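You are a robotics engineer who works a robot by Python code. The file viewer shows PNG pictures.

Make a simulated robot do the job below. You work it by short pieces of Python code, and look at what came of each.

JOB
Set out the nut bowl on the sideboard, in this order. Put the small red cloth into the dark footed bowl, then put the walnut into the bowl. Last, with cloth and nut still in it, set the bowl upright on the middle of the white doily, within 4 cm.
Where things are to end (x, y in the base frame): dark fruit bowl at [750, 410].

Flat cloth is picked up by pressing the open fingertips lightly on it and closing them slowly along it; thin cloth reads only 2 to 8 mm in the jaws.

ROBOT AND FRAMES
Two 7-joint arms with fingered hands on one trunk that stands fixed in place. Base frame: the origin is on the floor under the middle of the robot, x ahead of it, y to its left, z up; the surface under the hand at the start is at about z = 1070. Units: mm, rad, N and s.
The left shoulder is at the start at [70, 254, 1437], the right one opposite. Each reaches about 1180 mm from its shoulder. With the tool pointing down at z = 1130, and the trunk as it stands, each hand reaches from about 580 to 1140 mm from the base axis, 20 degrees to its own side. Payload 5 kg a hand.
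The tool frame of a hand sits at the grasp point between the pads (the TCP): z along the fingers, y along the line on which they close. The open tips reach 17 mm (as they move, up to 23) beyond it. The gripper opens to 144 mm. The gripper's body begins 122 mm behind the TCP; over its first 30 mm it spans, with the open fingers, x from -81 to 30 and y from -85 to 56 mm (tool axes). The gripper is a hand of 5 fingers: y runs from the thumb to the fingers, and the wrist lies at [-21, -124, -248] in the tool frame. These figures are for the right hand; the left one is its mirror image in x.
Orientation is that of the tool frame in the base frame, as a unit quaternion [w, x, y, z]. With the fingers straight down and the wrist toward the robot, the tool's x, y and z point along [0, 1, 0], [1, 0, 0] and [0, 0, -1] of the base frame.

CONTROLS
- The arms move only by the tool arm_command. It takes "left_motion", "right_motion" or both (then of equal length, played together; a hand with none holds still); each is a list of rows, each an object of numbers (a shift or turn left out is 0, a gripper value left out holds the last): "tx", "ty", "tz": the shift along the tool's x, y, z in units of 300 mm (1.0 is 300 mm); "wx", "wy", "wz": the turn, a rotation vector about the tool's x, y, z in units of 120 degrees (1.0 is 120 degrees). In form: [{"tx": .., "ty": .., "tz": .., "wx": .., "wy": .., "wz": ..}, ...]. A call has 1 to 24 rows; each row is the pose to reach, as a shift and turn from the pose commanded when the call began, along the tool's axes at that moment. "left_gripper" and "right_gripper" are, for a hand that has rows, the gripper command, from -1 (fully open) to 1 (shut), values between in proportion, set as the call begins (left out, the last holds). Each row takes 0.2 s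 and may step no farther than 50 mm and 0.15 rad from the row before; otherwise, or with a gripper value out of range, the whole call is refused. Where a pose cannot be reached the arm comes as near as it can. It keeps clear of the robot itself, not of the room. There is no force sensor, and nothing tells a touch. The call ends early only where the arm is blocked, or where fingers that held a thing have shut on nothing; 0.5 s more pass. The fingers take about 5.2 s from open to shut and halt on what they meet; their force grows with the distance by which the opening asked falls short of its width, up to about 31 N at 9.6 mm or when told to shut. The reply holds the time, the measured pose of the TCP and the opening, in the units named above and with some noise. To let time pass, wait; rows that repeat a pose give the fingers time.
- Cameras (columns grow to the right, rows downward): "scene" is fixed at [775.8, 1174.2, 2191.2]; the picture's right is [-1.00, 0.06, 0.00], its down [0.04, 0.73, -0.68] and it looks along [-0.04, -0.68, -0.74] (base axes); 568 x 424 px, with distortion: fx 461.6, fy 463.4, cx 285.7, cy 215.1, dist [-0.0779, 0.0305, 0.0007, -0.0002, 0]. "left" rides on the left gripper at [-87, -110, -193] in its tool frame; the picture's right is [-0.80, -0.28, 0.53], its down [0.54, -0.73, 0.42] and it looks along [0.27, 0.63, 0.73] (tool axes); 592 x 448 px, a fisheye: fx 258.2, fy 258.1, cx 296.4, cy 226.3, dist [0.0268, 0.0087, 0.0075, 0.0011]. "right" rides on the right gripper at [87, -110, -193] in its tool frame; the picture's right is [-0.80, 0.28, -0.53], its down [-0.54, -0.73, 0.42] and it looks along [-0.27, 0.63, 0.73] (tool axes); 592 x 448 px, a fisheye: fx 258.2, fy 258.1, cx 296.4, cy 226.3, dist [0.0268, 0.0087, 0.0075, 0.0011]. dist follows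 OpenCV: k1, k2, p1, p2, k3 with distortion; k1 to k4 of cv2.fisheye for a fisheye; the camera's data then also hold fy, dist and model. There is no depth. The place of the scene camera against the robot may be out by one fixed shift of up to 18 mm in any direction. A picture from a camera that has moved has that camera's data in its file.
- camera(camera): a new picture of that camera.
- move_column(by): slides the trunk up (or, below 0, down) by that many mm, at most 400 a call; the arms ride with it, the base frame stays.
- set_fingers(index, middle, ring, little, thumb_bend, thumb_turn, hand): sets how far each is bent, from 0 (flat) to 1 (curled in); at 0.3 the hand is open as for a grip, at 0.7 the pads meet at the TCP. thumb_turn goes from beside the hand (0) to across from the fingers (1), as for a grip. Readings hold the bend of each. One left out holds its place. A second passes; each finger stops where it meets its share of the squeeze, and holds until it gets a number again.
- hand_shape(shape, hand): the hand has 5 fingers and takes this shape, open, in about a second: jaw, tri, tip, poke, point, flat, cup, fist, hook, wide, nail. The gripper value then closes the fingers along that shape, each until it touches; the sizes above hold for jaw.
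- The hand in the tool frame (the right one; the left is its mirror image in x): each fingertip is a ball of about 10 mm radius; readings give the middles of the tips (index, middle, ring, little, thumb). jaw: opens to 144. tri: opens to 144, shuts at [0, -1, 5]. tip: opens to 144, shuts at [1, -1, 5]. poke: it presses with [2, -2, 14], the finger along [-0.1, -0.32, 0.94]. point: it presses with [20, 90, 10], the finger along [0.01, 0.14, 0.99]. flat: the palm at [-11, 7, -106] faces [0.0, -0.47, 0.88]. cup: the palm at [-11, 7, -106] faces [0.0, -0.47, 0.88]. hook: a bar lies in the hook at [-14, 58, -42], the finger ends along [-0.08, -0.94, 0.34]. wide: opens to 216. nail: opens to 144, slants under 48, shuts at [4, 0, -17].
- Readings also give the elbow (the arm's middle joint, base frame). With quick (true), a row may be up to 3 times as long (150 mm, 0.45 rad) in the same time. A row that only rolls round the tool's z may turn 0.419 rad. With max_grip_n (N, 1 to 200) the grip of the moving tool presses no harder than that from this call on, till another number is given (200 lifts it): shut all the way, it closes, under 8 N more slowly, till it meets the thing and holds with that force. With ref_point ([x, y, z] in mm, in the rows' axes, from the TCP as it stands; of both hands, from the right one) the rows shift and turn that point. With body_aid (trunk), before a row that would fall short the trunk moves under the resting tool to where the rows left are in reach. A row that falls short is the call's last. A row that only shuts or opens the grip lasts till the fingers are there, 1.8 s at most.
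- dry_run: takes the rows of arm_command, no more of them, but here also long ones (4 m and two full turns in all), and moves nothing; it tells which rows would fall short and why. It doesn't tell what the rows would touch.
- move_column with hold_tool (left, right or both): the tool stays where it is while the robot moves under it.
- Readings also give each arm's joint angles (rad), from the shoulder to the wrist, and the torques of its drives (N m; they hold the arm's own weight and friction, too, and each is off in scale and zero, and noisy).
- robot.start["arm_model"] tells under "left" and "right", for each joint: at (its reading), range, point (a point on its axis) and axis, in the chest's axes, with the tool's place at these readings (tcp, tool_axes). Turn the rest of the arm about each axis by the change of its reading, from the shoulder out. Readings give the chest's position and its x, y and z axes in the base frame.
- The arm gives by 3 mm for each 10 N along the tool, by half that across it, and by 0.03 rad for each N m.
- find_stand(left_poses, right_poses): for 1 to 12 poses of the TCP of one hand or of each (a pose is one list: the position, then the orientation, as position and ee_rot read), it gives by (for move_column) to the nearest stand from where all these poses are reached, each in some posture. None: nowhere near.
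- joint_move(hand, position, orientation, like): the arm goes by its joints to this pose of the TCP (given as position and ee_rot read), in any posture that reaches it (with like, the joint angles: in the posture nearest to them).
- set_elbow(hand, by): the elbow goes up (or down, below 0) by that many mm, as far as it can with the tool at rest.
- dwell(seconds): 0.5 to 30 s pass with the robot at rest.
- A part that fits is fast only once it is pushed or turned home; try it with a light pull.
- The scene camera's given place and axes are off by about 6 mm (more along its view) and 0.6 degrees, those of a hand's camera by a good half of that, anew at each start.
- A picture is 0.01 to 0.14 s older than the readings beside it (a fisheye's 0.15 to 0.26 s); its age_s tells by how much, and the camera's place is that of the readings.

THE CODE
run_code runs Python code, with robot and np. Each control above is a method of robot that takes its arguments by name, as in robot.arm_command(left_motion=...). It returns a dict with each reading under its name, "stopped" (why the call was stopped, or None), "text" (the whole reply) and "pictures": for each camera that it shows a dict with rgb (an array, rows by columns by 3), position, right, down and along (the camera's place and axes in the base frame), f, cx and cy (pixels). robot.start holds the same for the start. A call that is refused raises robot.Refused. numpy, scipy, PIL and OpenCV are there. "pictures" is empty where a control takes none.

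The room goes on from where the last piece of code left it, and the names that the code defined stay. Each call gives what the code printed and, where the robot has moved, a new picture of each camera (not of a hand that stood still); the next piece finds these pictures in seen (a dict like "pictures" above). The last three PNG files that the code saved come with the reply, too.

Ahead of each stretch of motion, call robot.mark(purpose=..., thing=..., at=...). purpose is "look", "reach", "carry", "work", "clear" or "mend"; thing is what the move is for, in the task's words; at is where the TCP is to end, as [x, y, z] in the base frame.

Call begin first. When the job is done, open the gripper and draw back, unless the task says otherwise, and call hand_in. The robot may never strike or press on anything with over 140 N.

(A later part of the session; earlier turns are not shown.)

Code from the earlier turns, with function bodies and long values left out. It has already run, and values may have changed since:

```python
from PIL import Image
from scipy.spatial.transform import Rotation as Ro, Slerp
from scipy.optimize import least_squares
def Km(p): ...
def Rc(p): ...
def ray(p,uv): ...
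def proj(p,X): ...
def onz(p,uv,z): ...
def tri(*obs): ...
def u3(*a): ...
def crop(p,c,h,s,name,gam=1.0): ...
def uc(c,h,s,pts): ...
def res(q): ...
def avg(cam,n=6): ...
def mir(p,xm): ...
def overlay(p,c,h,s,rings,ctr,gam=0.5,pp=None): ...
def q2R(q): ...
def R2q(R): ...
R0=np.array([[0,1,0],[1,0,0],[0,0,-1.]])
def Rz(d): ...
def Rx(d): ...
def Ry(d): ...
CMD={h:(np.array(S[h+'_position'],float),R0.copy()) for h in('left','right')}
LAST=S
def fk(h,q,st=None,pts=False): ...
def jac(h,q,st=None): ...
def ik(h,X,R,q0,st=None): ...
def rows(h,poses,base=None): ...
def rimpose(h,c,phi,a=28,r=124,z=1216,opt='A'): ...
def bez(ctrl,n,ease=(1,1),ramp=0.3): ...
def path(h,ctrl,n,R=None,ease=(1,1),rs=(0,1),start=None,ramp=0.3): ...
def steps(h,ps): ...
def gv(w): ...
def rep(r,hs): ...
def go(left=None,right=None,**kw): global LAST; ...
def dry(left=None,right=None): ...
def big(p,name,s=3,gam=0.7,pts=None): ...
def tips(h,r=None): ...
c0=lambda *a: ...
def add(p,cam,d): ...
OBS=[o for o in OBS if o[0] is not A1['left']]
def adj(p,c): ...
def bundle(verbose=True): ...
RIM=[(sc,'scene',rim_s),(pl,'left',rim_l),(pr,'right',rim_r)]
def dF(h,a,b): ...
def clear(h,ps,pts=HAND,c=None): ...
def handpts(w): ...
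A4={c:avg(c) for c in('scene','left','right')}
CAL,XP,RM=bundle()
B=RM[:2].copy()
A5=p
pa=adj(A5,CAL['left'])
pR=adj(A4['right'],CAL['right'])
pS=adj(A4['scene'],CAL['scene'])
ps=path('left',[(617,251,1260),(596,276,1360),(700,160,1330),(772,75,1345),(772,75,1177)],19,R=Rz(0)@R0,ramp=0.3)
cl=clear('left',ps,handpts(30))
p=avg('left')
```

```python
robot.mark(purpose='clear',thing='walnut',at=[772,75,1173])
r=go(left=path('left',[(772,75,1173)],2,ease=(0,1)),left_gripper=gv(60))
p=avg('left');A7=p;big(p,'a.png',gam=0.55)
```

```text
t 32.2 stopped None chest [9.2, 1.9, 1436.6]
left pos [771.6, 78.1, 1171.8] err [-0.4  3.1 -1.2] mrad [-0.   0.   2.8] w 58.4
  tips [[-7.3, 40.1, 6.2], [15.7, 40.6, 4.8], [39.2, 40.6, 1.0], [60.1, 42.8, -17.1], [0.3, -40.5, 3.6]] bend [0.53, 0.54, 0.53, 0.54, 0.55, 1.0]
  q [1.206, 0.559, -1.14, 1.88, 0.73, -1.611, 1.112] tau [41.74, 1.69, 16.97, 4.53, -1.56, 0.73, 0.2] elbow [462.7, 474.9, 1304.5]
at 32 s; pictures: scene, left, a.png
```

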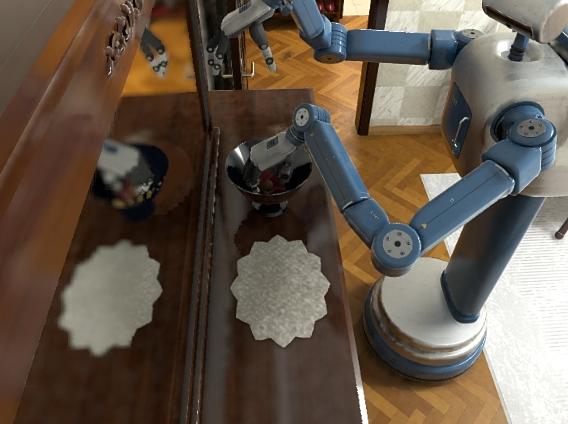

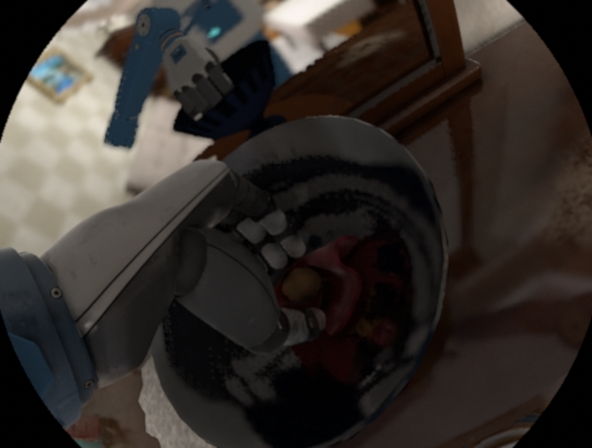

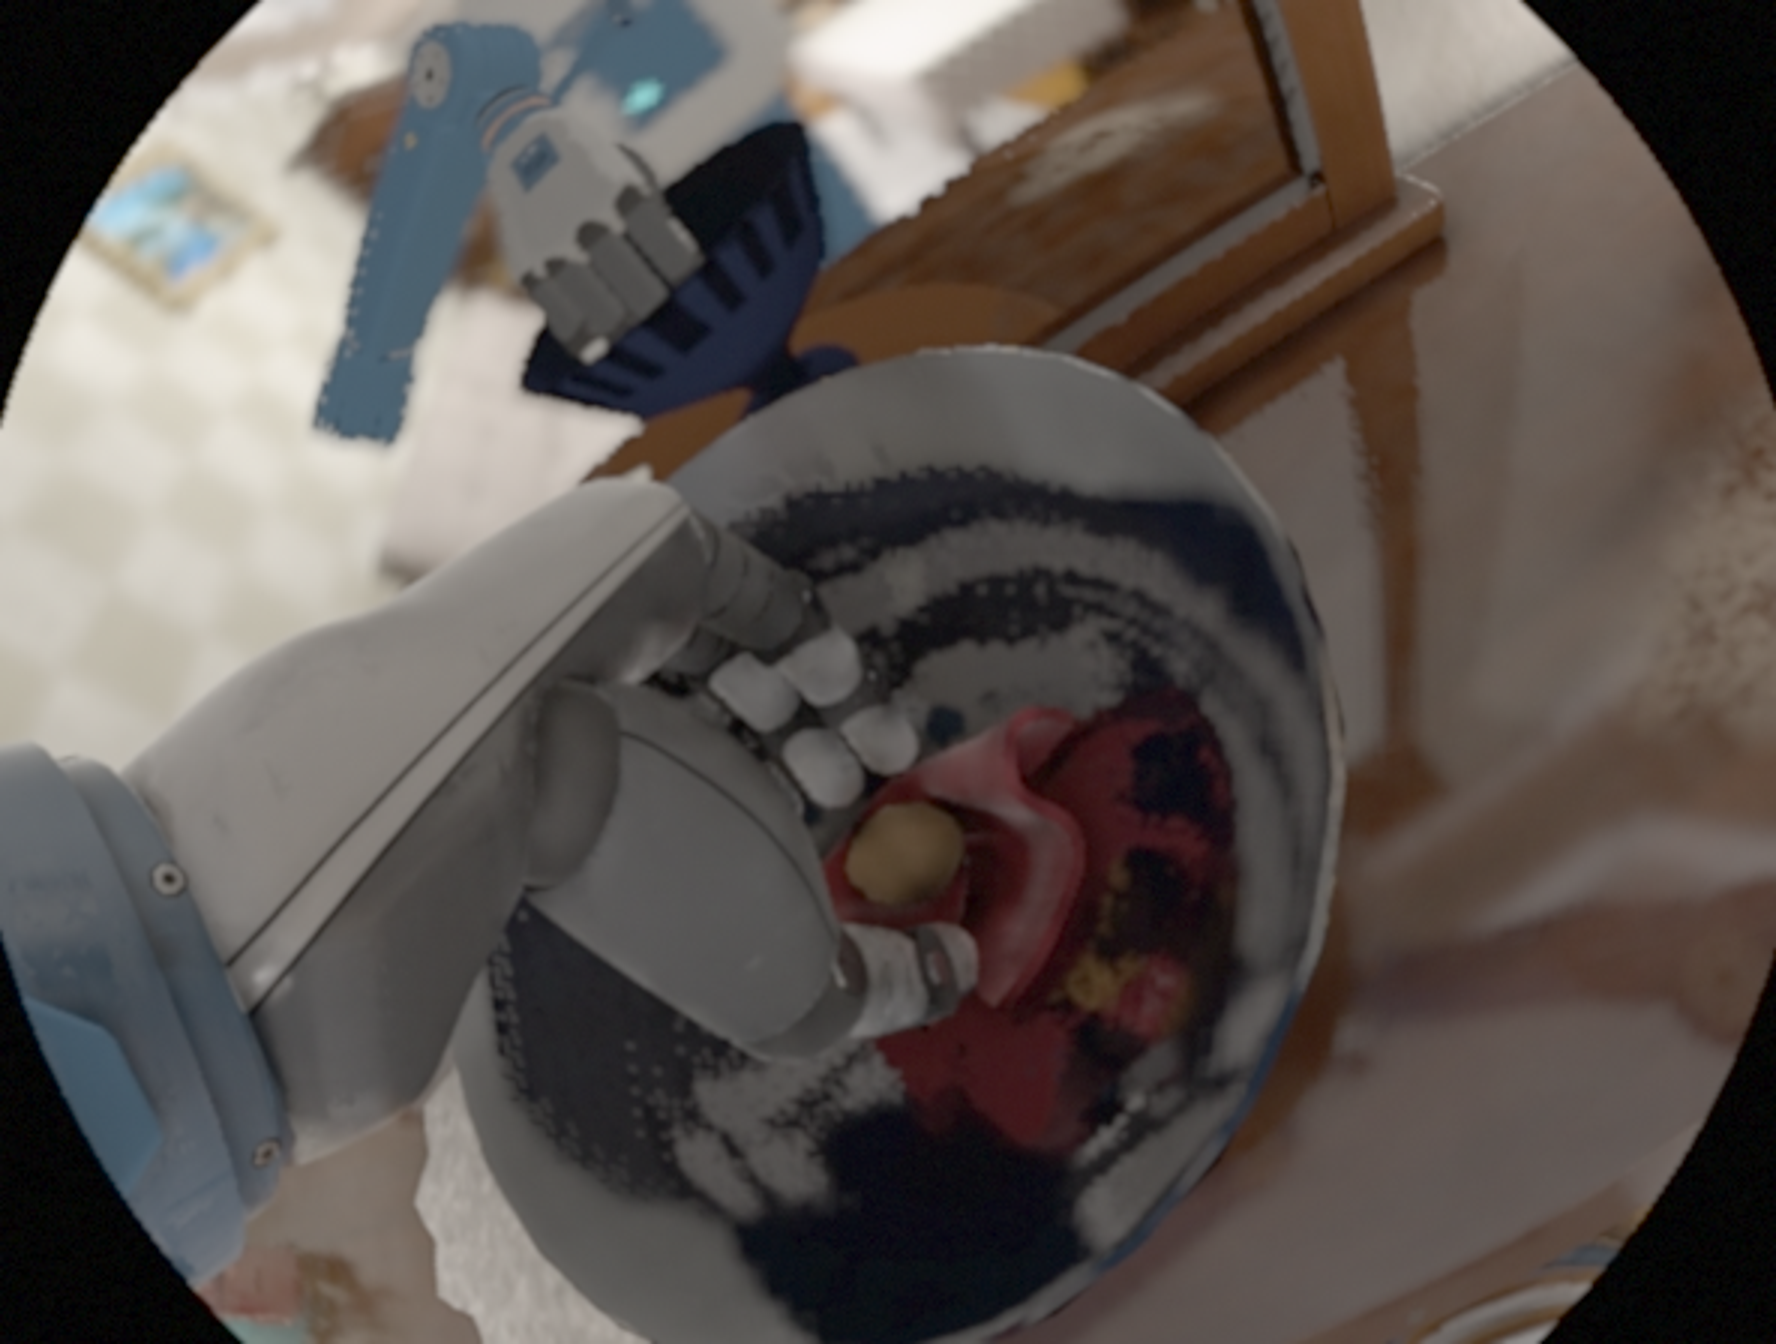

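```python
RIM.append((A7,'left',u3((680,470),(760,410),(860,363),(970,344),(1070,354),(1150,390),(1230,455),(1290,550),(1330,680),(1343,790),(1333,900),(1305,1010),(1255,1120),(1190,1205),(1100,1280),(1020,1327),(620,1323),(540,1245),(485,1150),(456,1060))))
CAL,XP,RM=bundle();B=RM[:2].copy()
AW=np.radians(26.5)
def grip(h,c,d=35,pitch=12,yaw=4,dz=0,phi=0):
    s=1 if h=='left' else -1;n=Rz(phi)@np.array([0,s,0.]);up=np.array([0,0,1.])
    tz=-n*np.sin(AW)-up*np.cos(AW);ty=n*np.cos(AW)-up*np.sin(AW);R=np.c_[np.cross(ty,tz),ty,tz]
    R=R@Rz(s*yaw)@Ry(-s*pitch)
    return np.r_[c[0],c[1],RM[2]+dz]+n*(RM[3]-2.3)+tz*d-R[:,0]*s*1.5,R
for h in('left','right'):
    p,R=grip(h,B);s=1 if h=='left' else -1;print(h,p,'wrist',p+R@[21*s,-124,-248],'ring',p+R@[39*s,0,0])
def sstep(x): x=np.clip(x,0,1);return bez([(0,0,0),(1,0,0)],400)[1][np.minimum((x*400).astype(int),399)]*(x>0)
def path2(h,ctrl,n,R,t0,t1,ramp=0.3):
    p0,Ra=CMD[h];P,s=bez([p0]+list(ctrl),n,ramp=ramp);w=Ro.from_matrix(R@Ra.T).as_rotvec();f=sstep((np.arange(1,n+1)/n-t0)/(t1-t0))
    return [(P[i],Ro.from_rotvec(w*f[i]).as_matrix()@Ra) for i in range(n)]
gl,Rl=grip('left',B,15);gr,Rr=grip('right',B,15)
PL=path2('left',[(772,80,1310),(772,150,1365),grip('left',B,-105)[0],grip('left',B,-60)[0],gl],22,Rl,0.03,0.85)
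PR=path2('right',[(800,-95,1440),grip('right',B,-100)[0],gr],22,Rr,0.0,0.82)
def body(h,p,R):
    s=1 if h=='left' else -1
    X=np.array([(-87,-110,-193,30),(-40,-115,-205,25),(21,-124,-248,65),(21,-60,-170,60),(21,0,-110,70),(21,40,-40,60),(0,-50,-30,35)],float)
    return p+(X[:,:3]*[s,1,1])@R.T,X[:,3]
def gap(a,b):
    (X,r),(Y,t)=body('left',*a),body('right',*b);return (np.linalg.norm(X[:,None]-Y[None],axis=2)-r[:,None]-t[None]).min()
print(np.c_[[p for p,R in PL],[p for p,R in PR],clear('left',PL,handpts(60)),clear('left',PL,handpts(20)),clear('right',PR,handpts(20)),[gap(a,b) for a,b in zip(PL,PR)]])
dry(left=PL,right=PR)
G=np.array([750,411.])
full={h:P[1::3]+[grip(h,B),grip(h,B,dz=40),grip(h,(B+G)/2,dz=45),grip(h,G,dz=40),grip(h,G),grip(h,G,-60)] for h,P in(('left',PL),('right',PR))}
dry(**full)
for h in full:
    q=np.array(LAST[h+'_joint angles'])
    for p,R in full[h]:
        q,e=ik(h,p,R,q);print(h,[round(x,2) for x in q.tolist()],round(e,1),fk(h,q,pts=True)[2][3].round())
```

```text
rms 0.8810366222464476 {'scene': array([ 2.4, -6.2, 12.6, -1.1, -3.4, -6.3]), 'left': array([ 0.4, -0.5, -3.8,  3.2,  1. ,  1.6]), 'right': array([-2.3, -2.3,  3.5,  1.4, -3.3,  8.6])} 
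rim [ 770.2   79.8 1244.4  135. ] [1.6 1.4 2.3 0.2] doily z 1070.8 2.3 centre [ 749.6  410.5 1070.8]
{'c0': array([ 771.6,  619.2, 1073.3]), 'c1': array([ 641.5,  620.7, 1074.6]), 'c2': array([ 779.3,  747.5, 1076.2]), 'c3': array([ 650. ,  749.3, 1075.3]), 'n': array([ 619.1,  249.8, 1084.1])}
left [ 771.7  197.  1213.4] wrist [ 691.1  197.  1479.6] ring [ 733.7  195.7 1205. ]
right [ 771.7  -37.4 1213.4] wrist [ 691.1  -37.5 1479.6] ring [ 733.7  -36.2 1205. ]
[[ 772.    75.1 1175.3  831.5  -46.6 1501.4   14.    21.   242.   122.9]
 [ 772.    75.5 1182.1  829.3  -49.8 1497.    16.    25.   237.   117. ]
 [ 772.    76.3 1193.   825.8  -54.8 1489.6   17.    28.   230.   106.8]
 [ 772.    78.2 1207.4  821.3  -60.7 1479.4   24.    33.   221.    78.8]
 [ 772.    81.4 1224.2  816.1  -66.8 1466.8   26.    36.   208.    48.1]
 [ 772.    86.4 1242.3  810.6  -72.4 1452.3   28.    39.   194.    21.1]
 [ 772.    93.5 1260.5  805.2  -77.  1436.7   29.    39.   179.     9.9]
 [ 772.   102.9 1277.7  800.2  -80.3 1420.7   27.    37.   164.    22.1]
 [ 772.   114.6 1293.3  795.6  -82.5 1404.4   31.    39.   148.    50. ]
 [ 772.   128.8 1306.8  791.3  -83.6 1387.9   34.    45.   132.    46.3]
 [ 771.9  145.1 1317.5  787.4  -83.6 1371.3   35.    44.   116.    50.1]
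 [ 771.9  163.3 1324.7  784.   -82.6 1354.6   41.    45.   100.    73. ]
 [ 771.9  182.6 1327.6  781.   -80.6 1337.8   49.    48.    83.   106.3]
 [ 771.8  201.9 1325.1  778.4  -77.7 1321.2   54.    51.    67.   143.3]
 [ 771.8  218.4 1315.1  776.2  -73.9 1304.7   57.    49.    52.   159. ]
 [ 771.7  226.6 1297.7  774.5  -69.3 1288.3   56.    42.    39.   162.8]
 [ 771.7  225.5 1279.   773.2  -64.1 1272.8   51.    34.    31.   156.9]
 [ 771.7  220.4 1262.6  772.4  -58.7 1258.8   50.    30.    29.   146.8]
 [ 771.7  214.7 1249.4  771.9  -53.8 1247.2   51.    31.    31.   136.2]
 [ 771.7  209.9 1239.5  771.8  -49.8 1238.5   50.    30.    30.   127.4]
 [ 771.7  206.9 1233.4  771.7  -47.2 1233.1   51.    31.    31.   121.8]
 [ 771.7  205.9 1231.3  771.7  -46.3 1231.3   51.    32.    32.   119.9]]
[(np.float64(19.5), 0.119), (np.float64(17.1), 0.119)]
every row is in reach
left fingertips at the last pose, as now bent (base frame): [[782.0, 241.0, 1208.0], [759.0, 240.0, 1204.0], [736.0, 242.0, 1202.0], [712.0, 251.0, 1212.0], [769.0, 169.0, 1244.0]]
right fingertips at the last pose, as now bent (base frame): [[785.0, -119.0, 1195.0], [761.0, -118.0, 1188.0], [738.0, -121.0, 1188.0], [711.0, -129.0, 1207.0], [765.0, 27.0, 1268.0]]
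[(np.float64(166.0), 0.346), (np.float64(166.0), 0.346)]
every row is in reach
left fingertips at the last pose, as now bent (base frame): [[762.0, 605.0, 1275.0], [739.0, 605.0, 1271.0], [716.0, 607.0, 1269.0], [691.0, 616.0, 1279.0], [748.0, 534.0, 1311.0]]
right fingertips at the last pose, as now bent (base frame): [[765.0, 179.0, 1262.0], [741.0, 179.0, 1255.0], [718.0, 177.0, 1255.0], [690.0, 168.0, 1274.0], [745.0, 325.0, 1335.0]]
left [1.21, 0.55, -1.13, 1.85, 0.74, -1.62, 1.12] 0.0 [ 466.  469. 1306.]
left [1.24, 0.52, -1.07, 1.84, 0.77, -1.76, 1.32] 0.0 [ 476.  458. 1318.]
left [1.28, 0.5, -0.97, 1.81, 0.81, -1.95, 1.57] 0.0 [ 484.  449. 1333.]
left [1.39, 0.57, -1.02, 1.77, 0.99, -2.0, 1.9] 0.0 [ 477.  481. 1384.]
left [1.45, 0.68, -1.07, 1.75, 1.14, -2.0, 2.2] 0.0 [ 454.  522. 1408.]
left [1.36, 0.72, -1.04, 1.76, 1.16, -1.99, 2.43] 0.0 [ 439.  536. 1377.]
left [1.31, 0.7, -1.06, 1.77, 1.13, -1.96, 2.5] 0.0 [ 440.  530. 1356.]
left [1.28, 0.68, -1.08, 1.77, 1.11, -1.93, 2.53] 0.0 [ 442.  524. 1343.]
left [1.33, 0.67, -1.06, 1.76, 1.14, -1.98, 2.52] 0.0 [ 449.  520. 1362.]
left [1.29, 0.95, -1.0, 1.77, 1.18, -1.89, 2.28] 0.0 [ 362.  615. 1374.]
left [1.25, 1.16, -0.97, 1.64, 1.21, -1.76, 1.99] 0.0 [ 282.  669. 1390.]
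left [1.2, 1.17, -0.99, 1.65, 1.19, -1.69, 2.0] 0.0 [ 274.  671. 1379.]
left [1.32, 1.17, -0.95, 1.56, 1.21, -1.81, 1.88] 0.0 [ 280.  671. 1406.]
right [1.51, 0.18, -0.71, 1.41, 0.68, -2.0, 0.77] 0.0 [ 536. -319. 1435.]
right [1.55, 0.3, -0.88, 1.49, 0.84, -2.0, 1.16] 0.0 [ 526. -370. 1448.]
right [1.57, 0.4, -1.04, 1.57, 0.99, -2.0, 1.61] 0.0 [ 513. -411. 1455.]
right [1.57, 0.45, -1.14, 1.63, 1.11, -2.0, 2.03] 0.0 [ 506. -431. 1450.]
right [1.53, 0.46, -1.19, 1.66, 1.18, -2.0, 2.43] 0.0 [ 504. -435. 1430.]
right [1.44, 0.44, -1.17, 1.67, 1.18, -2.0, 2.68] 0.0 [ 505. -427. 1393.]
right [1.4, 0.43, -1.19, 1.67, 1.15, -1.97, 2.71] 0.0 [ 506. -420. 1375.]
right [1.38, 0.41, -1.22, 1.66, 1.13, -1.94, 2.73] 0.0 [ 507. -412. 1362.]
right [1.42, 0.4, -1.19, 1.65, 1.17, -1.98, 2.72] 0.0 [ 512. -407. 1383.]
right [1.46, 0.08, -1.23, 1.43, 1.14, -1.99, 2.83] 0.0 [ 538. -261. 1398.]
right [1.52, -0.27, -1.27, 1.03, 1.09, -1.91, 2.81] 0.0 [ 513.  -98. 1424.]
right [1.47, -0.26, -1.31, 1.05, 1.07, -1.88, 2.83] 0.0 [ 513. -102. 1401.]
right [1.55, -0.18, -1.23, 1.14, 1.13, -1.98, 2.82] 0.0 [ 525. -137. 1441.]
at 32 s; pictures: scene
```

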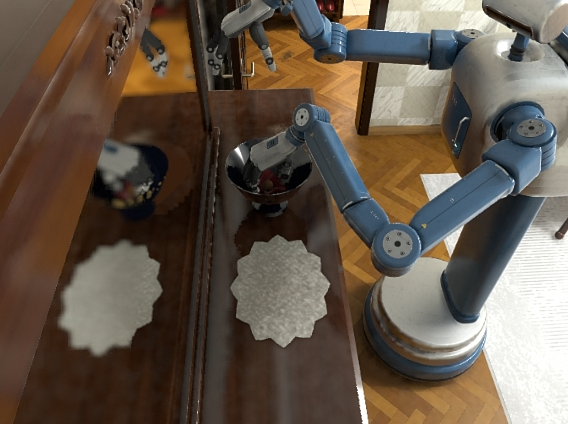

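```python
PL=path2('left',[(772,84,1300),(772,155,1345),grip('left',B,-95)[0],grip('left',B,-55)[0],gl],21,Rl,0.08,0.88)
PR=path2('right',[(815,-150,1480),grip('right',B,-110)[0],gr],21,Rr,0.0,0.82,ramp=0.25)
g=np.array([gap(a,b) for a,b in zip(PL,PR)]);c1=clear('left',PL,handpts(20));c2=clear('right',PR,handpts(20))
print(g,c1,c2,clear('left',PL,handpts(60)),sep='\n');t=dry(left=PL,right=PR)
assert g.min()>45 and c1.min()>18 and c2.min()>20 and t.startswith('every')
robot.mark(purpose='reach',thing='dark footed bowl',at=[float(round(x)) for x in grip('left',B)[0]])
r=go(left=PL,right=PR,left_gripper=gv(50),right_gripper=gv(50),max_grip_n=200)
A8={c:avg(c) for c in('scene','left','right')}
for h,nm in(('left','a.png'),('right','b.png')):
    a=np.linspace(0,2*np.pi,36,endpoint=False)
    big(adj(A8[h],CAL[h]),nm,gam=0.55,pts=np.vstack([tips(h),np.c_[B[0]+RM[3]*np.cos(a),B[1]+RM[3]*np.sin(a),np.full(36,RM[2])]]))
```

```text
[124.6 123.9 121.1 100.4  75.4  53.4  42.6  49.2  70.2  75.8  81.5 101.7 131.5 161.  167.8 162.7 151.3 139.1 128.8 122.2 119.9]
[21. 25. 28. 33. 35. 36. 35. 31. 32. 35. 33. 36. 41. 44. 42. 34. 30. 31. 30. 31. 32.]
[242. 240. 236. 229. 219. 205. 189. 172. 155. 138. 121. 104.  87.  69.  52.  39.  31.  31.  30.  31.  32.]
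[14. 16. 18. 24. 26. 25. 24. 22. 27. 24. 28. 37. 44. 51. 53. 51. 49. 51. 50. 51. 51.]
[(np.float64(19.1), 0.124), (np.float64(18.7), 0.124)]
every row is in reach
left fingertips at the last pose, as now bent (base frame): [[782.0, 241.0, 1208.0], [759.0, 240.0, 1204.0], [736.0, 242.0, 1202.0], [712.0, 251.0, 1212.0], [769.0, 169.0, 1244.0]]
right fingertips at the last pose, as now bent (base frame): [[785.0, -119.0, 1195.0], [761.0, -118.0, 1188.0], [738.0, -121.0, 1188.0], [711.0, -129.0, 1207.0], [765.0, 27.0, 1268.0]]
Traceback (most recent call last):
  File "code27", line 6, in <module>
    assert g.min()>45 and c1.min()>18 and c2.min()>20 and t.startswith('every')
           ^^^^^^^^^^^^^^^^^^^^^^^^^^^^^^^^^^^^^^^^^^^^^^^^^^^^^^^^^^^^^^^^^^^^
AssertionError
at 32 s; pictures: scene
```

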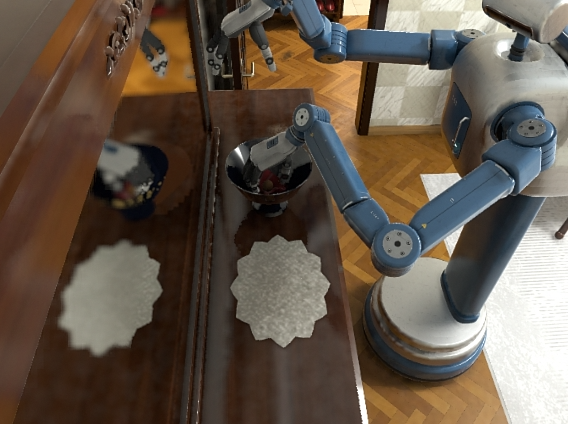

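```python
PL=path2('left',[(772,84,1300),(772,155,1345),grip('left',B,-95)[0],grip('left',B,-55)[0],gl],21,Rl,0.13,0.88)
PR=path2('right',[(815,-160,1480),grip('right',B,-110)[0],gr],21,Rr,0.0,0.82,ramp=0.25)
g=np.array([gap(a,b) for a,b in zip(PL,PR)]);c1=clear('left',PL,handpts(20));c2=clear('right',PR,handpts(20))
print(g,c1,c2,clear('left',PL,handpts(60)),sep='\n');t=dry(left=PL,right=PR)
assert g.min()>45 and c1.min()>18 and c2.min()>20 and t.startswith('every')
robot.mark(purpose='reach',thing='dark footed bowl',at=[float(round(x)) for x in grip('left',B)[0]])
r=go(left=PL,right=PR,left_gripper=gv(50),right_gripper=gv(50),max_grip_n=200)
A8={c:avg(c) for c in('scene','left','right')}
for h,nm in(('left','a.png'),('right','b.png')):
    a=np.linspace(0,2*np.pi,36,endpoint=False)
    big(adj(A8[h],CAL[h]),nm,gam=0.55,pts=np.vstack([tips(h),np.c_[B[0]+RM[3]*np.cos(a),B[1]+RM[3]*np.sin(a),np.full(36,RM[2])]]))
```

```text
[124.6 124.3 124.2 109.1  87.6  65.5  52.1  54.2  71.3  80.7  83.9 102.1 130.5 162.7 169.2 163.5 151.8 139.3 128.9 122.2 119.9]
[21. 25. 28. 34. 36. 37. 36. 32. 34. 35. 34. 37. 43. 44. 42. 34. 30. 31. 30. 31. 32.]
[242. 241. 237. 231. 221. 207. 192. 175. 158. 140. 123. 106.  89.  71.  54.  40.  31.  31.  30.  31.  32.]
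[14. 16. 18. 24. 28. 27. 25. 24. 29. 25. 29. 38. 45. 51. 54. 51. 49. 51. 50. 51. 51.]
[(np.float64(19.1), 0.134), (np.float64(18.9), 0.124)]
every row is in reach
left fingertips at the last pose, as now bent (base frame): [[782.0, 241.0, 1208.0], [759.0, 240.0, 1204.0], [736.0, 242.0, 1202.0], [712.0, 251.0, 1212.0], [769.0, 169.0, 1244.0]]
right fingertips at the last pose, as now bent (base frame): [[785.0, -119.0, 1195.0], [761.0, -118.0, 1188.0], [738.0, -121.0, 1188.0], [711.0, -129.0, 1207.0], [765.0, 27.0, 1268.0]]
t 37.4 stopped None chest [9.4, 2.2, 1435.6]
left pos [771.7, 207.9, 1229.0] err [-0.   2.  -2.3] mrad [0.7 1.7 1.4] w 51.3
  tips [[-8.8, 35.6, 6.4], [16.2, 34.5, 5.0], [39.1, 36.4, 0.8], [59.8, 38.7, -17.1], [-0.3, -36.8, 3.7]] bend [0.56, 0.56, 0.56, 0.56, 0.55, 1.0]
  q [1.506, 0.763, -1.346, 1.798, 1.281, -1.794, 2.594] tau [41.16, 1.72, 17.16, -0.31, -0.58, -0.54, 0.02] elbow [432.6, 551.0, 1420.2]
right pos [769.9, -51.0, 1232.9] err [-1.8 -4.7  1.6] mrad [-2.4  0.2 -4. ] w 51.2
  tips [[7.9, 34.5, 5.5], [-14.5, 34.8, 6.1], [-38.5, 35.9, -0.6], [-59.7, 38.5, -17.8], [-0.3, -35.8, 4.3]] bend [0.56, 0.56, 0.56, 0.56, 0.55, 1.0]
  q [1.574, 0.483, -1.428, 1.705, 1.319, -1.806, 2.796] tau [46.25, -0.62, 15.88, -2.72, -0.81, -0.58, -0.17] elbow [501.6, -437.6, 1440.3]
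at 37 s; pictures: scene, right, left, a.png, b.png
```

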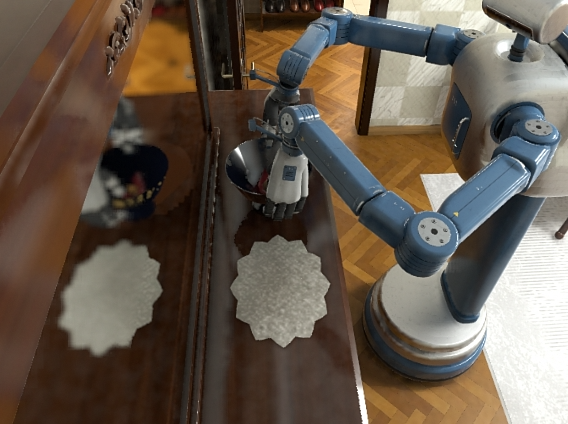

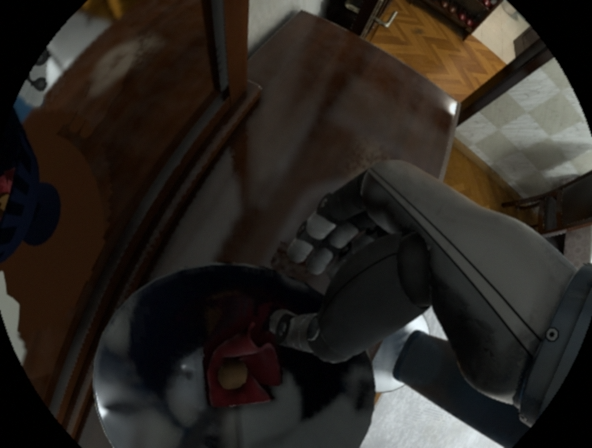

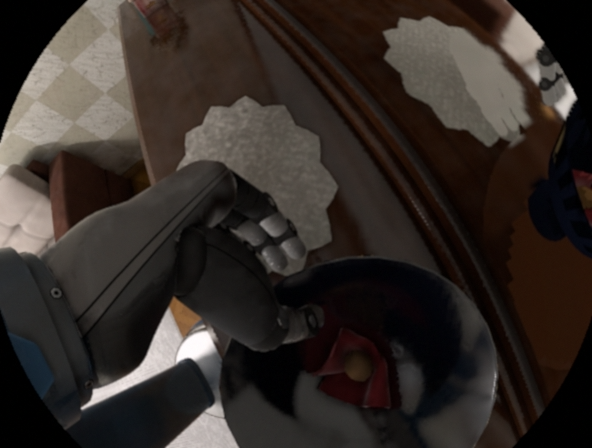

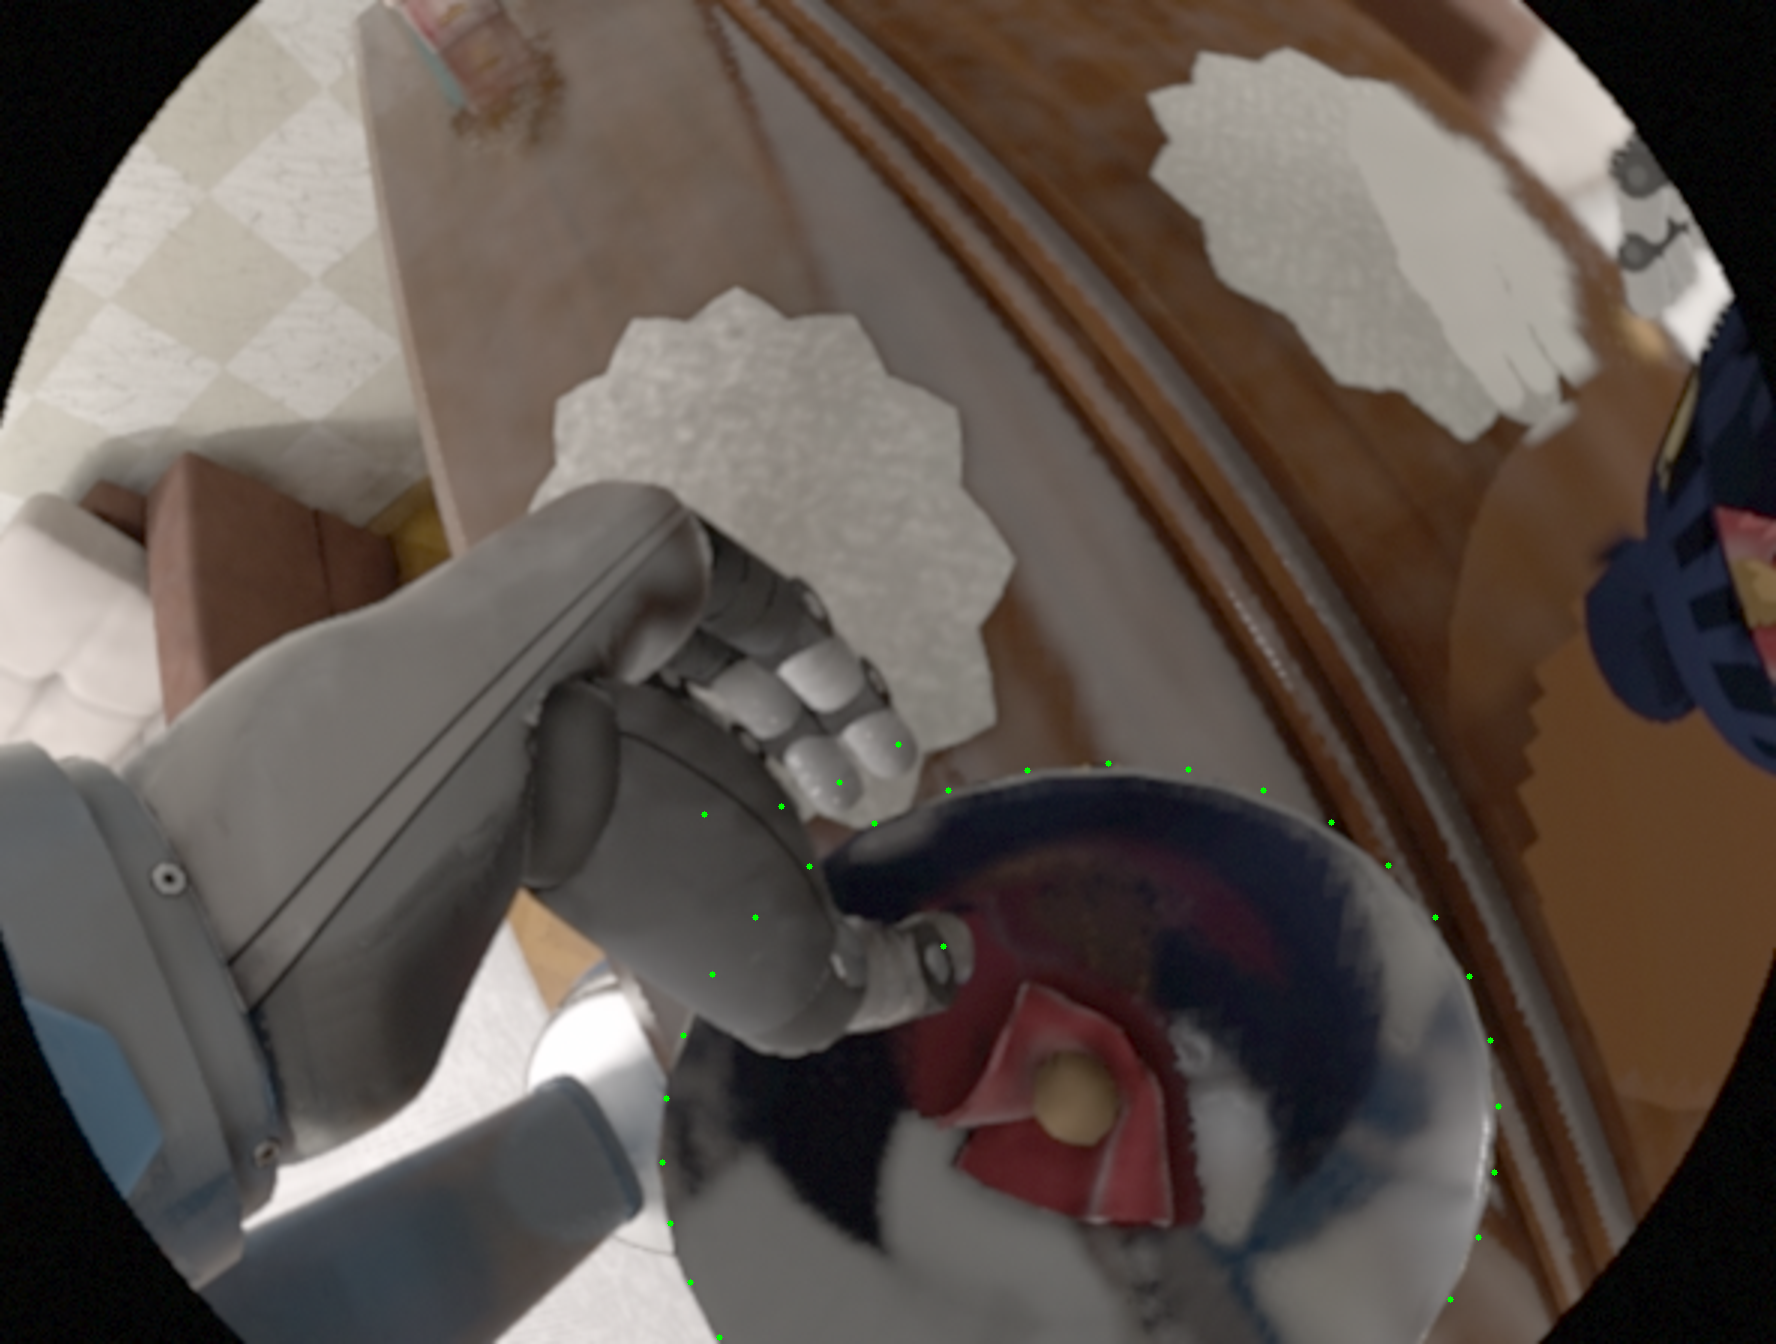

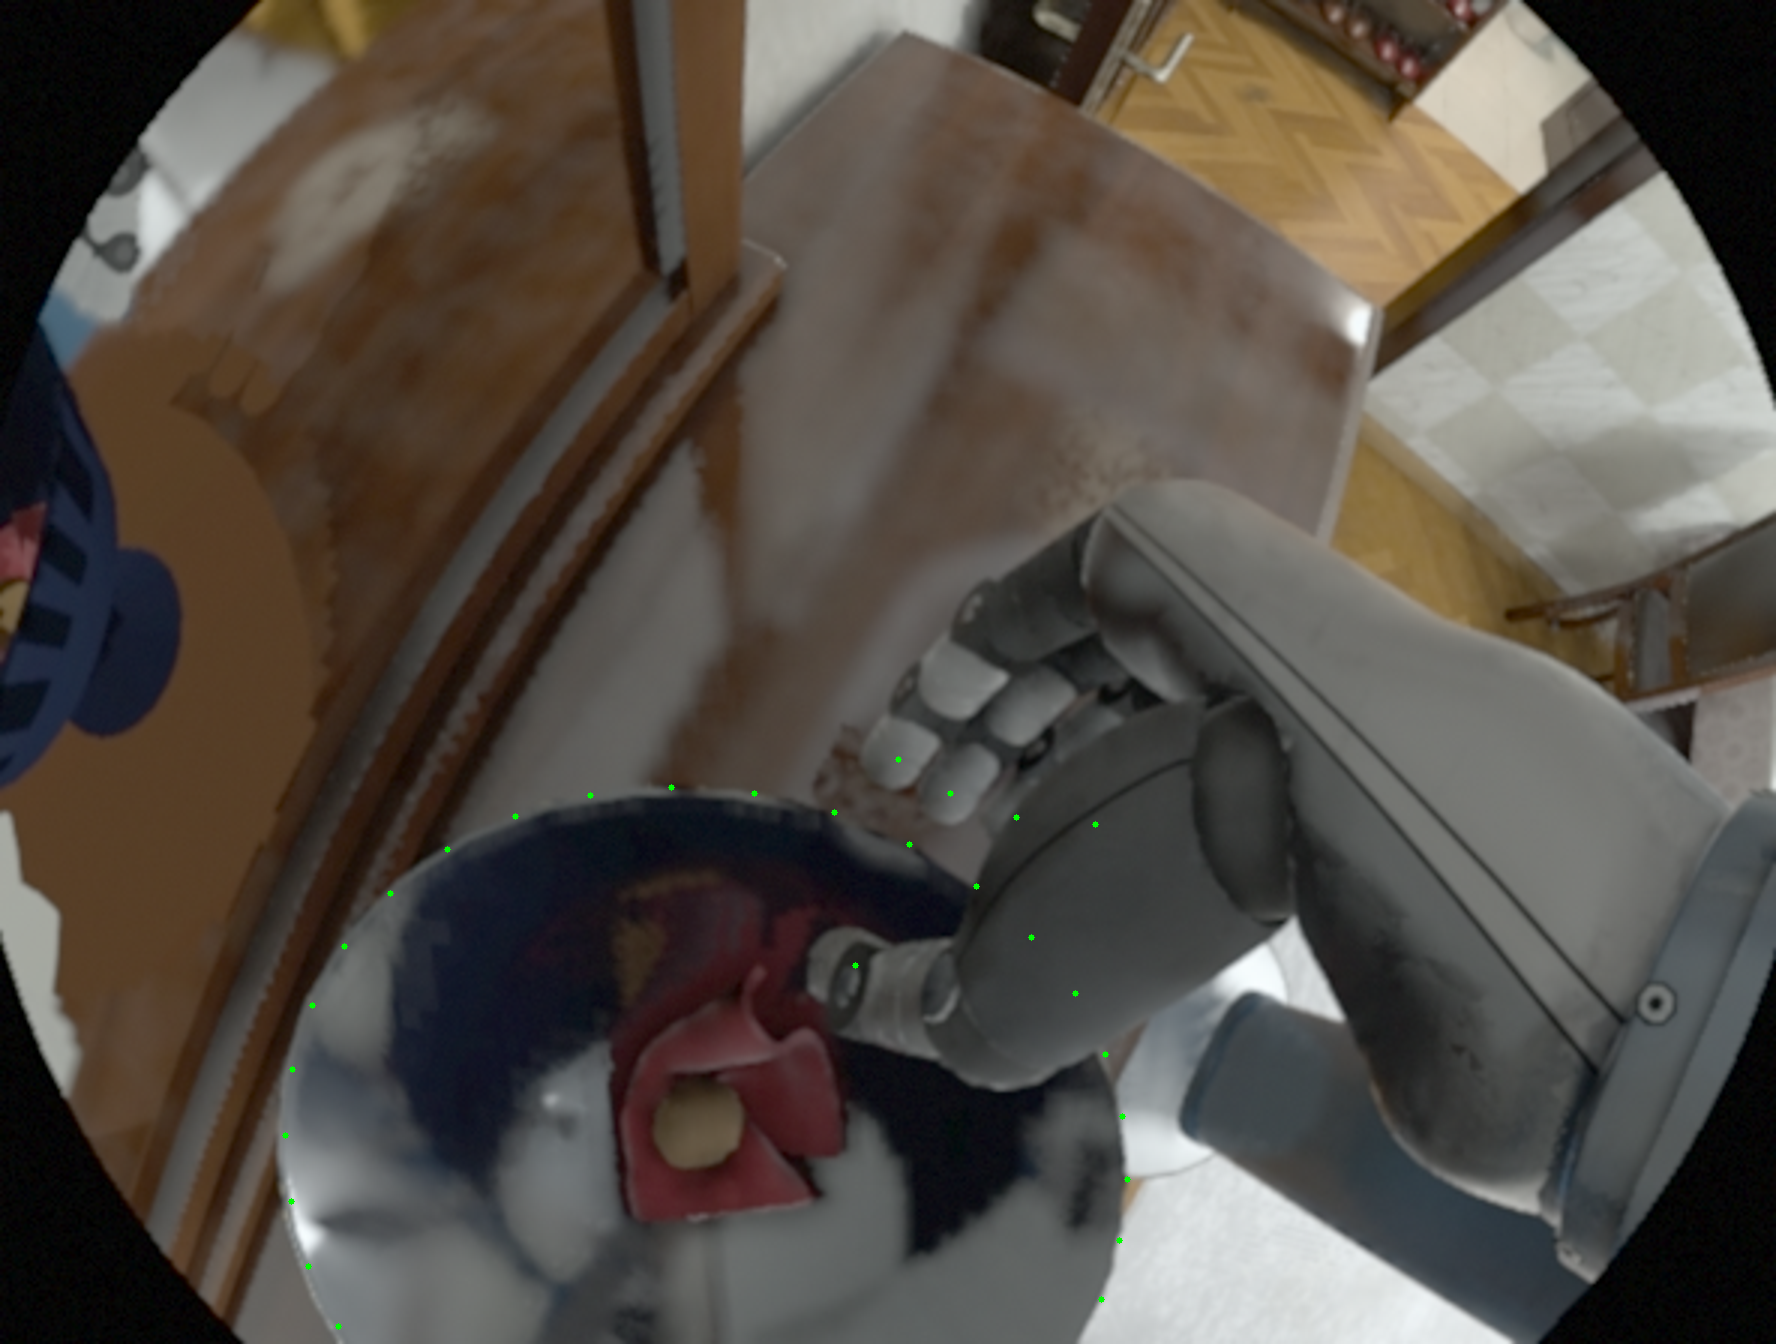

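```python
rl8=u3((840,846),(950,792),(1030,771),(1110,767),(1190,777),(1260,797),(1325,830),(1380,871),(1425,920),(1460,980),(1484,1045),(1492,1110),(1488,1175),(1473,1238),(1448,1298),(718,1335),(690,1283),(670,1223),(662,1162),(667,1098),(684,1038))
rr8=u3((965,877),(908,844),(834,812),(754,792),(671,786),(590,793),(514,814),(445,848),(387,891),(340,944),(307,1003),(286,1068),(278,1135),(283,1202),(302,1268),(333,1329),(1101,1299),(1119,1240),(1126,1179),(1121,1116),(1104,1056))
RIM+=[(A8['left'],'left',rl8),(A8['right'],'right',rr8)]
add(A8['left'],'left',dict(d6=u3(737,286),d5=u3(856,314),d4=u3(958,408),d3=u3(1017,560),d2=u3(998,722),d7=u3(630,319),d8=u3(555,401)))
CAL,XP,RM=bundle();B=RM[:2].copy()
for h,rr in(('left',rl8),('right',rr8)):
    for pa in(A8[h],adj(A8[h],CAL[h])):
        print(h,least_squares(lambda q:np.hypot(*(onz(pa,rr,q[2])[:,:2]-q[:2]).T)-RM[3],RM[:3]).x)
    print(grip(h,B)[0])
```

```text
rms 13.120520382495664 {'scene': array([  2.6, -44.4, -25. , -20.8,  -8.4,  38.6]), 'left': array([-7.2, -7.6, -9.8, 22.8,  3.6, -5.7]), 'right': array([-11.7, -17. ,  -1.9, -51.9,  48. ,  17.9])} 
rim [ 773.1   76.6 1262.7  133.1] [0.6 0.3 1.8 0.2] doily z 1068.8 1.8 centre [ 768.5  400.2 1068.8]
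{'c0': array([ 793.8,  616.3, 1067.9]), 'c1': array([ 655.6,  619.6, 1062.2]), 'c2': array([ 801.7,  750.7, 1073. ]), 'c3': array([ 664.3,  755.4, 1069.3]), 'n': array([ 628.7,  245.8, 1094.5])}
left [ 768.    80.6 1242.5]
left [ 770.3   92.6 1251.5]
[ 774.5  191.8 1231.7]
right [ 766.7   79.7 1253. ]
right [ 773.3   76.1 1261.2]
[ 774.5  -38.6 1231.7]
at 37 s; pictures: none, as the robot has not moved
```

```python
new=[o for o in OBS if o[0] is A8['left']];OBS=[o for o in OBS if o[0] is not A8['left']]
CAL,XP,RM=bundle()
for o in new:
    X=onz(o[0],o[3],1070)[0];k=min(XP,key=lambda k:np.linalg.norm(XP[k]-X));print(o[2],k,X-XP[k]);OBS.append((o[0],'left',k,o[3]))
CAL,XP,RM=bundle();B=RM[:2].copy()
for h,rr in(('left',rl8),('right',rr8)):
    for pa in(A8[h],adj(A8[h],CAL[h])):
        print(h,least_squares(lambda q:np.hypot(*(onz(pa,rr,q[2])[:,:2]-q[:2]).T)-RM[3],RM[:3]).x)
    print(grip(h,B)[0])
```

```text
rms 0.8396845986633668 {'scene': array([ 2.9, -7.4, 13.2, -0.9, -3.3, -6.6]), 'left': array([ 1. , -1.2, -5.3,  2.7,  1.1,  1.5]), 'right': array([ 0.4, -2.6,  4.9,  0.3, -7.2,  7.6])} 
rim [ 769.6   78.7 1245.4  135. ] [0.6 0.4 1.8 0.2] doily z 1071.9 1.9 centre [ 748.9  409.3 1071.9]
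{'c0': array([ 770.8,  618. , 1074.5]), 'c1': array([ 640.8,  619.4, 1075.7]), 'c2': array([ 778.5,  746.2, 1077.4]), 'c3': array([ 649.2,  748. , 1076.5]), 'n': array([ 618.5,  248.6, 1085. ])}
d6 d5 [-2.7 -4.6 -2. ]
d5 d4 [-3.1 -4.8 -1.9]
d4 d3 [-4.6 -1.2 -1.8]
d3 d2 [-3.9 -1.1 -2. ]
d2 d1 [-3.1 -0.3 -1.7]
d7 d6 [-4.  -3.5 -2. ]
d8 d7 [-2.5 -3.3 -2. ]
rms 0.8353540341968598 {'scene': array([ 2.7, -7.7, 13.2, -1. , -3.2, -6.7]), 'left': array([ 1.1, -1.2, -5.4,  2.9,  1.1,  1.6]), 'right': array([ 0.4, -2.7,  4.9, -0.1, -7.2,  7.4])} 
rim [ 769.6   78.6 1245.4  135. ] [0.6 0.3 1.8 0.2] doily z 1071.9 1.8 centre [ 748.8  409.1 1071.9]
{'c0': array([ 770.8,  617.9, 1074.5]), 'c1': array([ 640.7,  619.3, 1075.8]), 'c2': array([ 778.5,  746.2, 1077.4]), 'c3': array([ 649.2,  747.9, 1076.6]), 'n': array([ 618.4,  248.5, 1085.1])}
left [ 767.4   78.9 1239.4]
left [ 769.6   78.7 1244.3]
[ 771.   195.7 1214.4]
right [ 766.1   81.4 1249.9]
right [ 769.7   79.  1245.9]
[ 771.   -38.5 1214.4]
at 37 s; pictures: none, as the robot has not moved
```

```python
B=np.array([769.3,79.0]);RM[2]=1244.5
CMD['left']=(CMD['left'][0]+[0,1.7,-2.0],CMD['left'][1]);CMD['right']=(CMD['right'][0]+[-1.8,-4.3,1.6],CMD['right'][1])
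ra=LAST
gl,Rl=grip('left',B);gr,Rr=grip('right',B)
robot.mark(purpose='reach',thing='dark footed bowl',at=[float(round(x)) for x in gl])
r=go(left=path('left',[gl],3),right=path('right',[gr],3),left_gripper=1.0,right_gripper=1.0)
print(dF('left',ra,r),dF('right',ra,r))
def tiprz(h,c):
    X=tips(h);rr=np.hypot(*(X[:,:2]-c).T);return ((rr-RM[3])*np.cos(AW)+(RM[2]-X[:,2])*np.sin(AW))
print(tiprz('left',B),tiprz('right',B))
A9={c:avg(c) for c in('scene','left','right')}
def ringpts(c,z,r): a=np.linspace(0,2*np.pi,36,endpoint=False);return np.c_[c[0]+r*np.cos(a),c[1]+r*np.sin(a),np.full(36,z)]
for h,nm in(('left','a.png'),('right','b.png')): big(adj(A9[h],CAL[h]),nm,s=2,gam=0.55,pts=ringpts(B,RM[2],RM[3]))
```

```text
t 38.5 stopped None chest [9.3, 2.2, 1435.6]
left pos [770.4, 194.5, 1215.2] err [-0.4 -1.6  1.7] mrad [ 0.9  1.2 -0.5] w 29.6
  tips [[-8.0, 21.0, 5.3], [15.6, 23.8, 5.9], [38.5, 21.9, -0.6], [60.8, 23.8, -16.9], [0.6, -27.1, 3.6]] bend [0.64, 0.63, 0.64, 0.64, 0.61, 1.0]
  q [1.489, 0.745, -1.353, 1.801, 1.264, -1.784, 2.615] tau [41.85, 2.1, 17.54, 0.54, -0.55, -0.63, -0.04] elbow [438.1, 545.7, 1413.3]
right pos [771.0, -35.7, 1213.3] err [ 0.2  2.4 -0.2] mrad [-2.6  1.7 -1.6] w 30.7
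  tips [[8.6, 24.1, 5.8], [-14.5, 21.5, 6.3], [-38.9, 22.5, 0.1], [-61.3, 24.2, -17.6], [1.4, -28.0, 4.6]] bend [0.62, 0.64, 0.64, 0.64, 0.6, 1.0]
  q [1.55, 0.457, -1.44, 1.689, 1.297, -1.791, 2.808] tau [45.73, 1.07, 16.67, -0.92, -1.07, -0.49, -0.24] elbow [509.0, -428.3, 1430.0]
[ 2.1 -0.5 -1.6] [ 3.5  2.3 -1.4]
[ 16.4  20.8  24.2  34.6 -31.4] [ 19.7  18.4  24.8  35.1 -32.3]
at 39 s; pictures: scene, right, left, a.png, b.png
```

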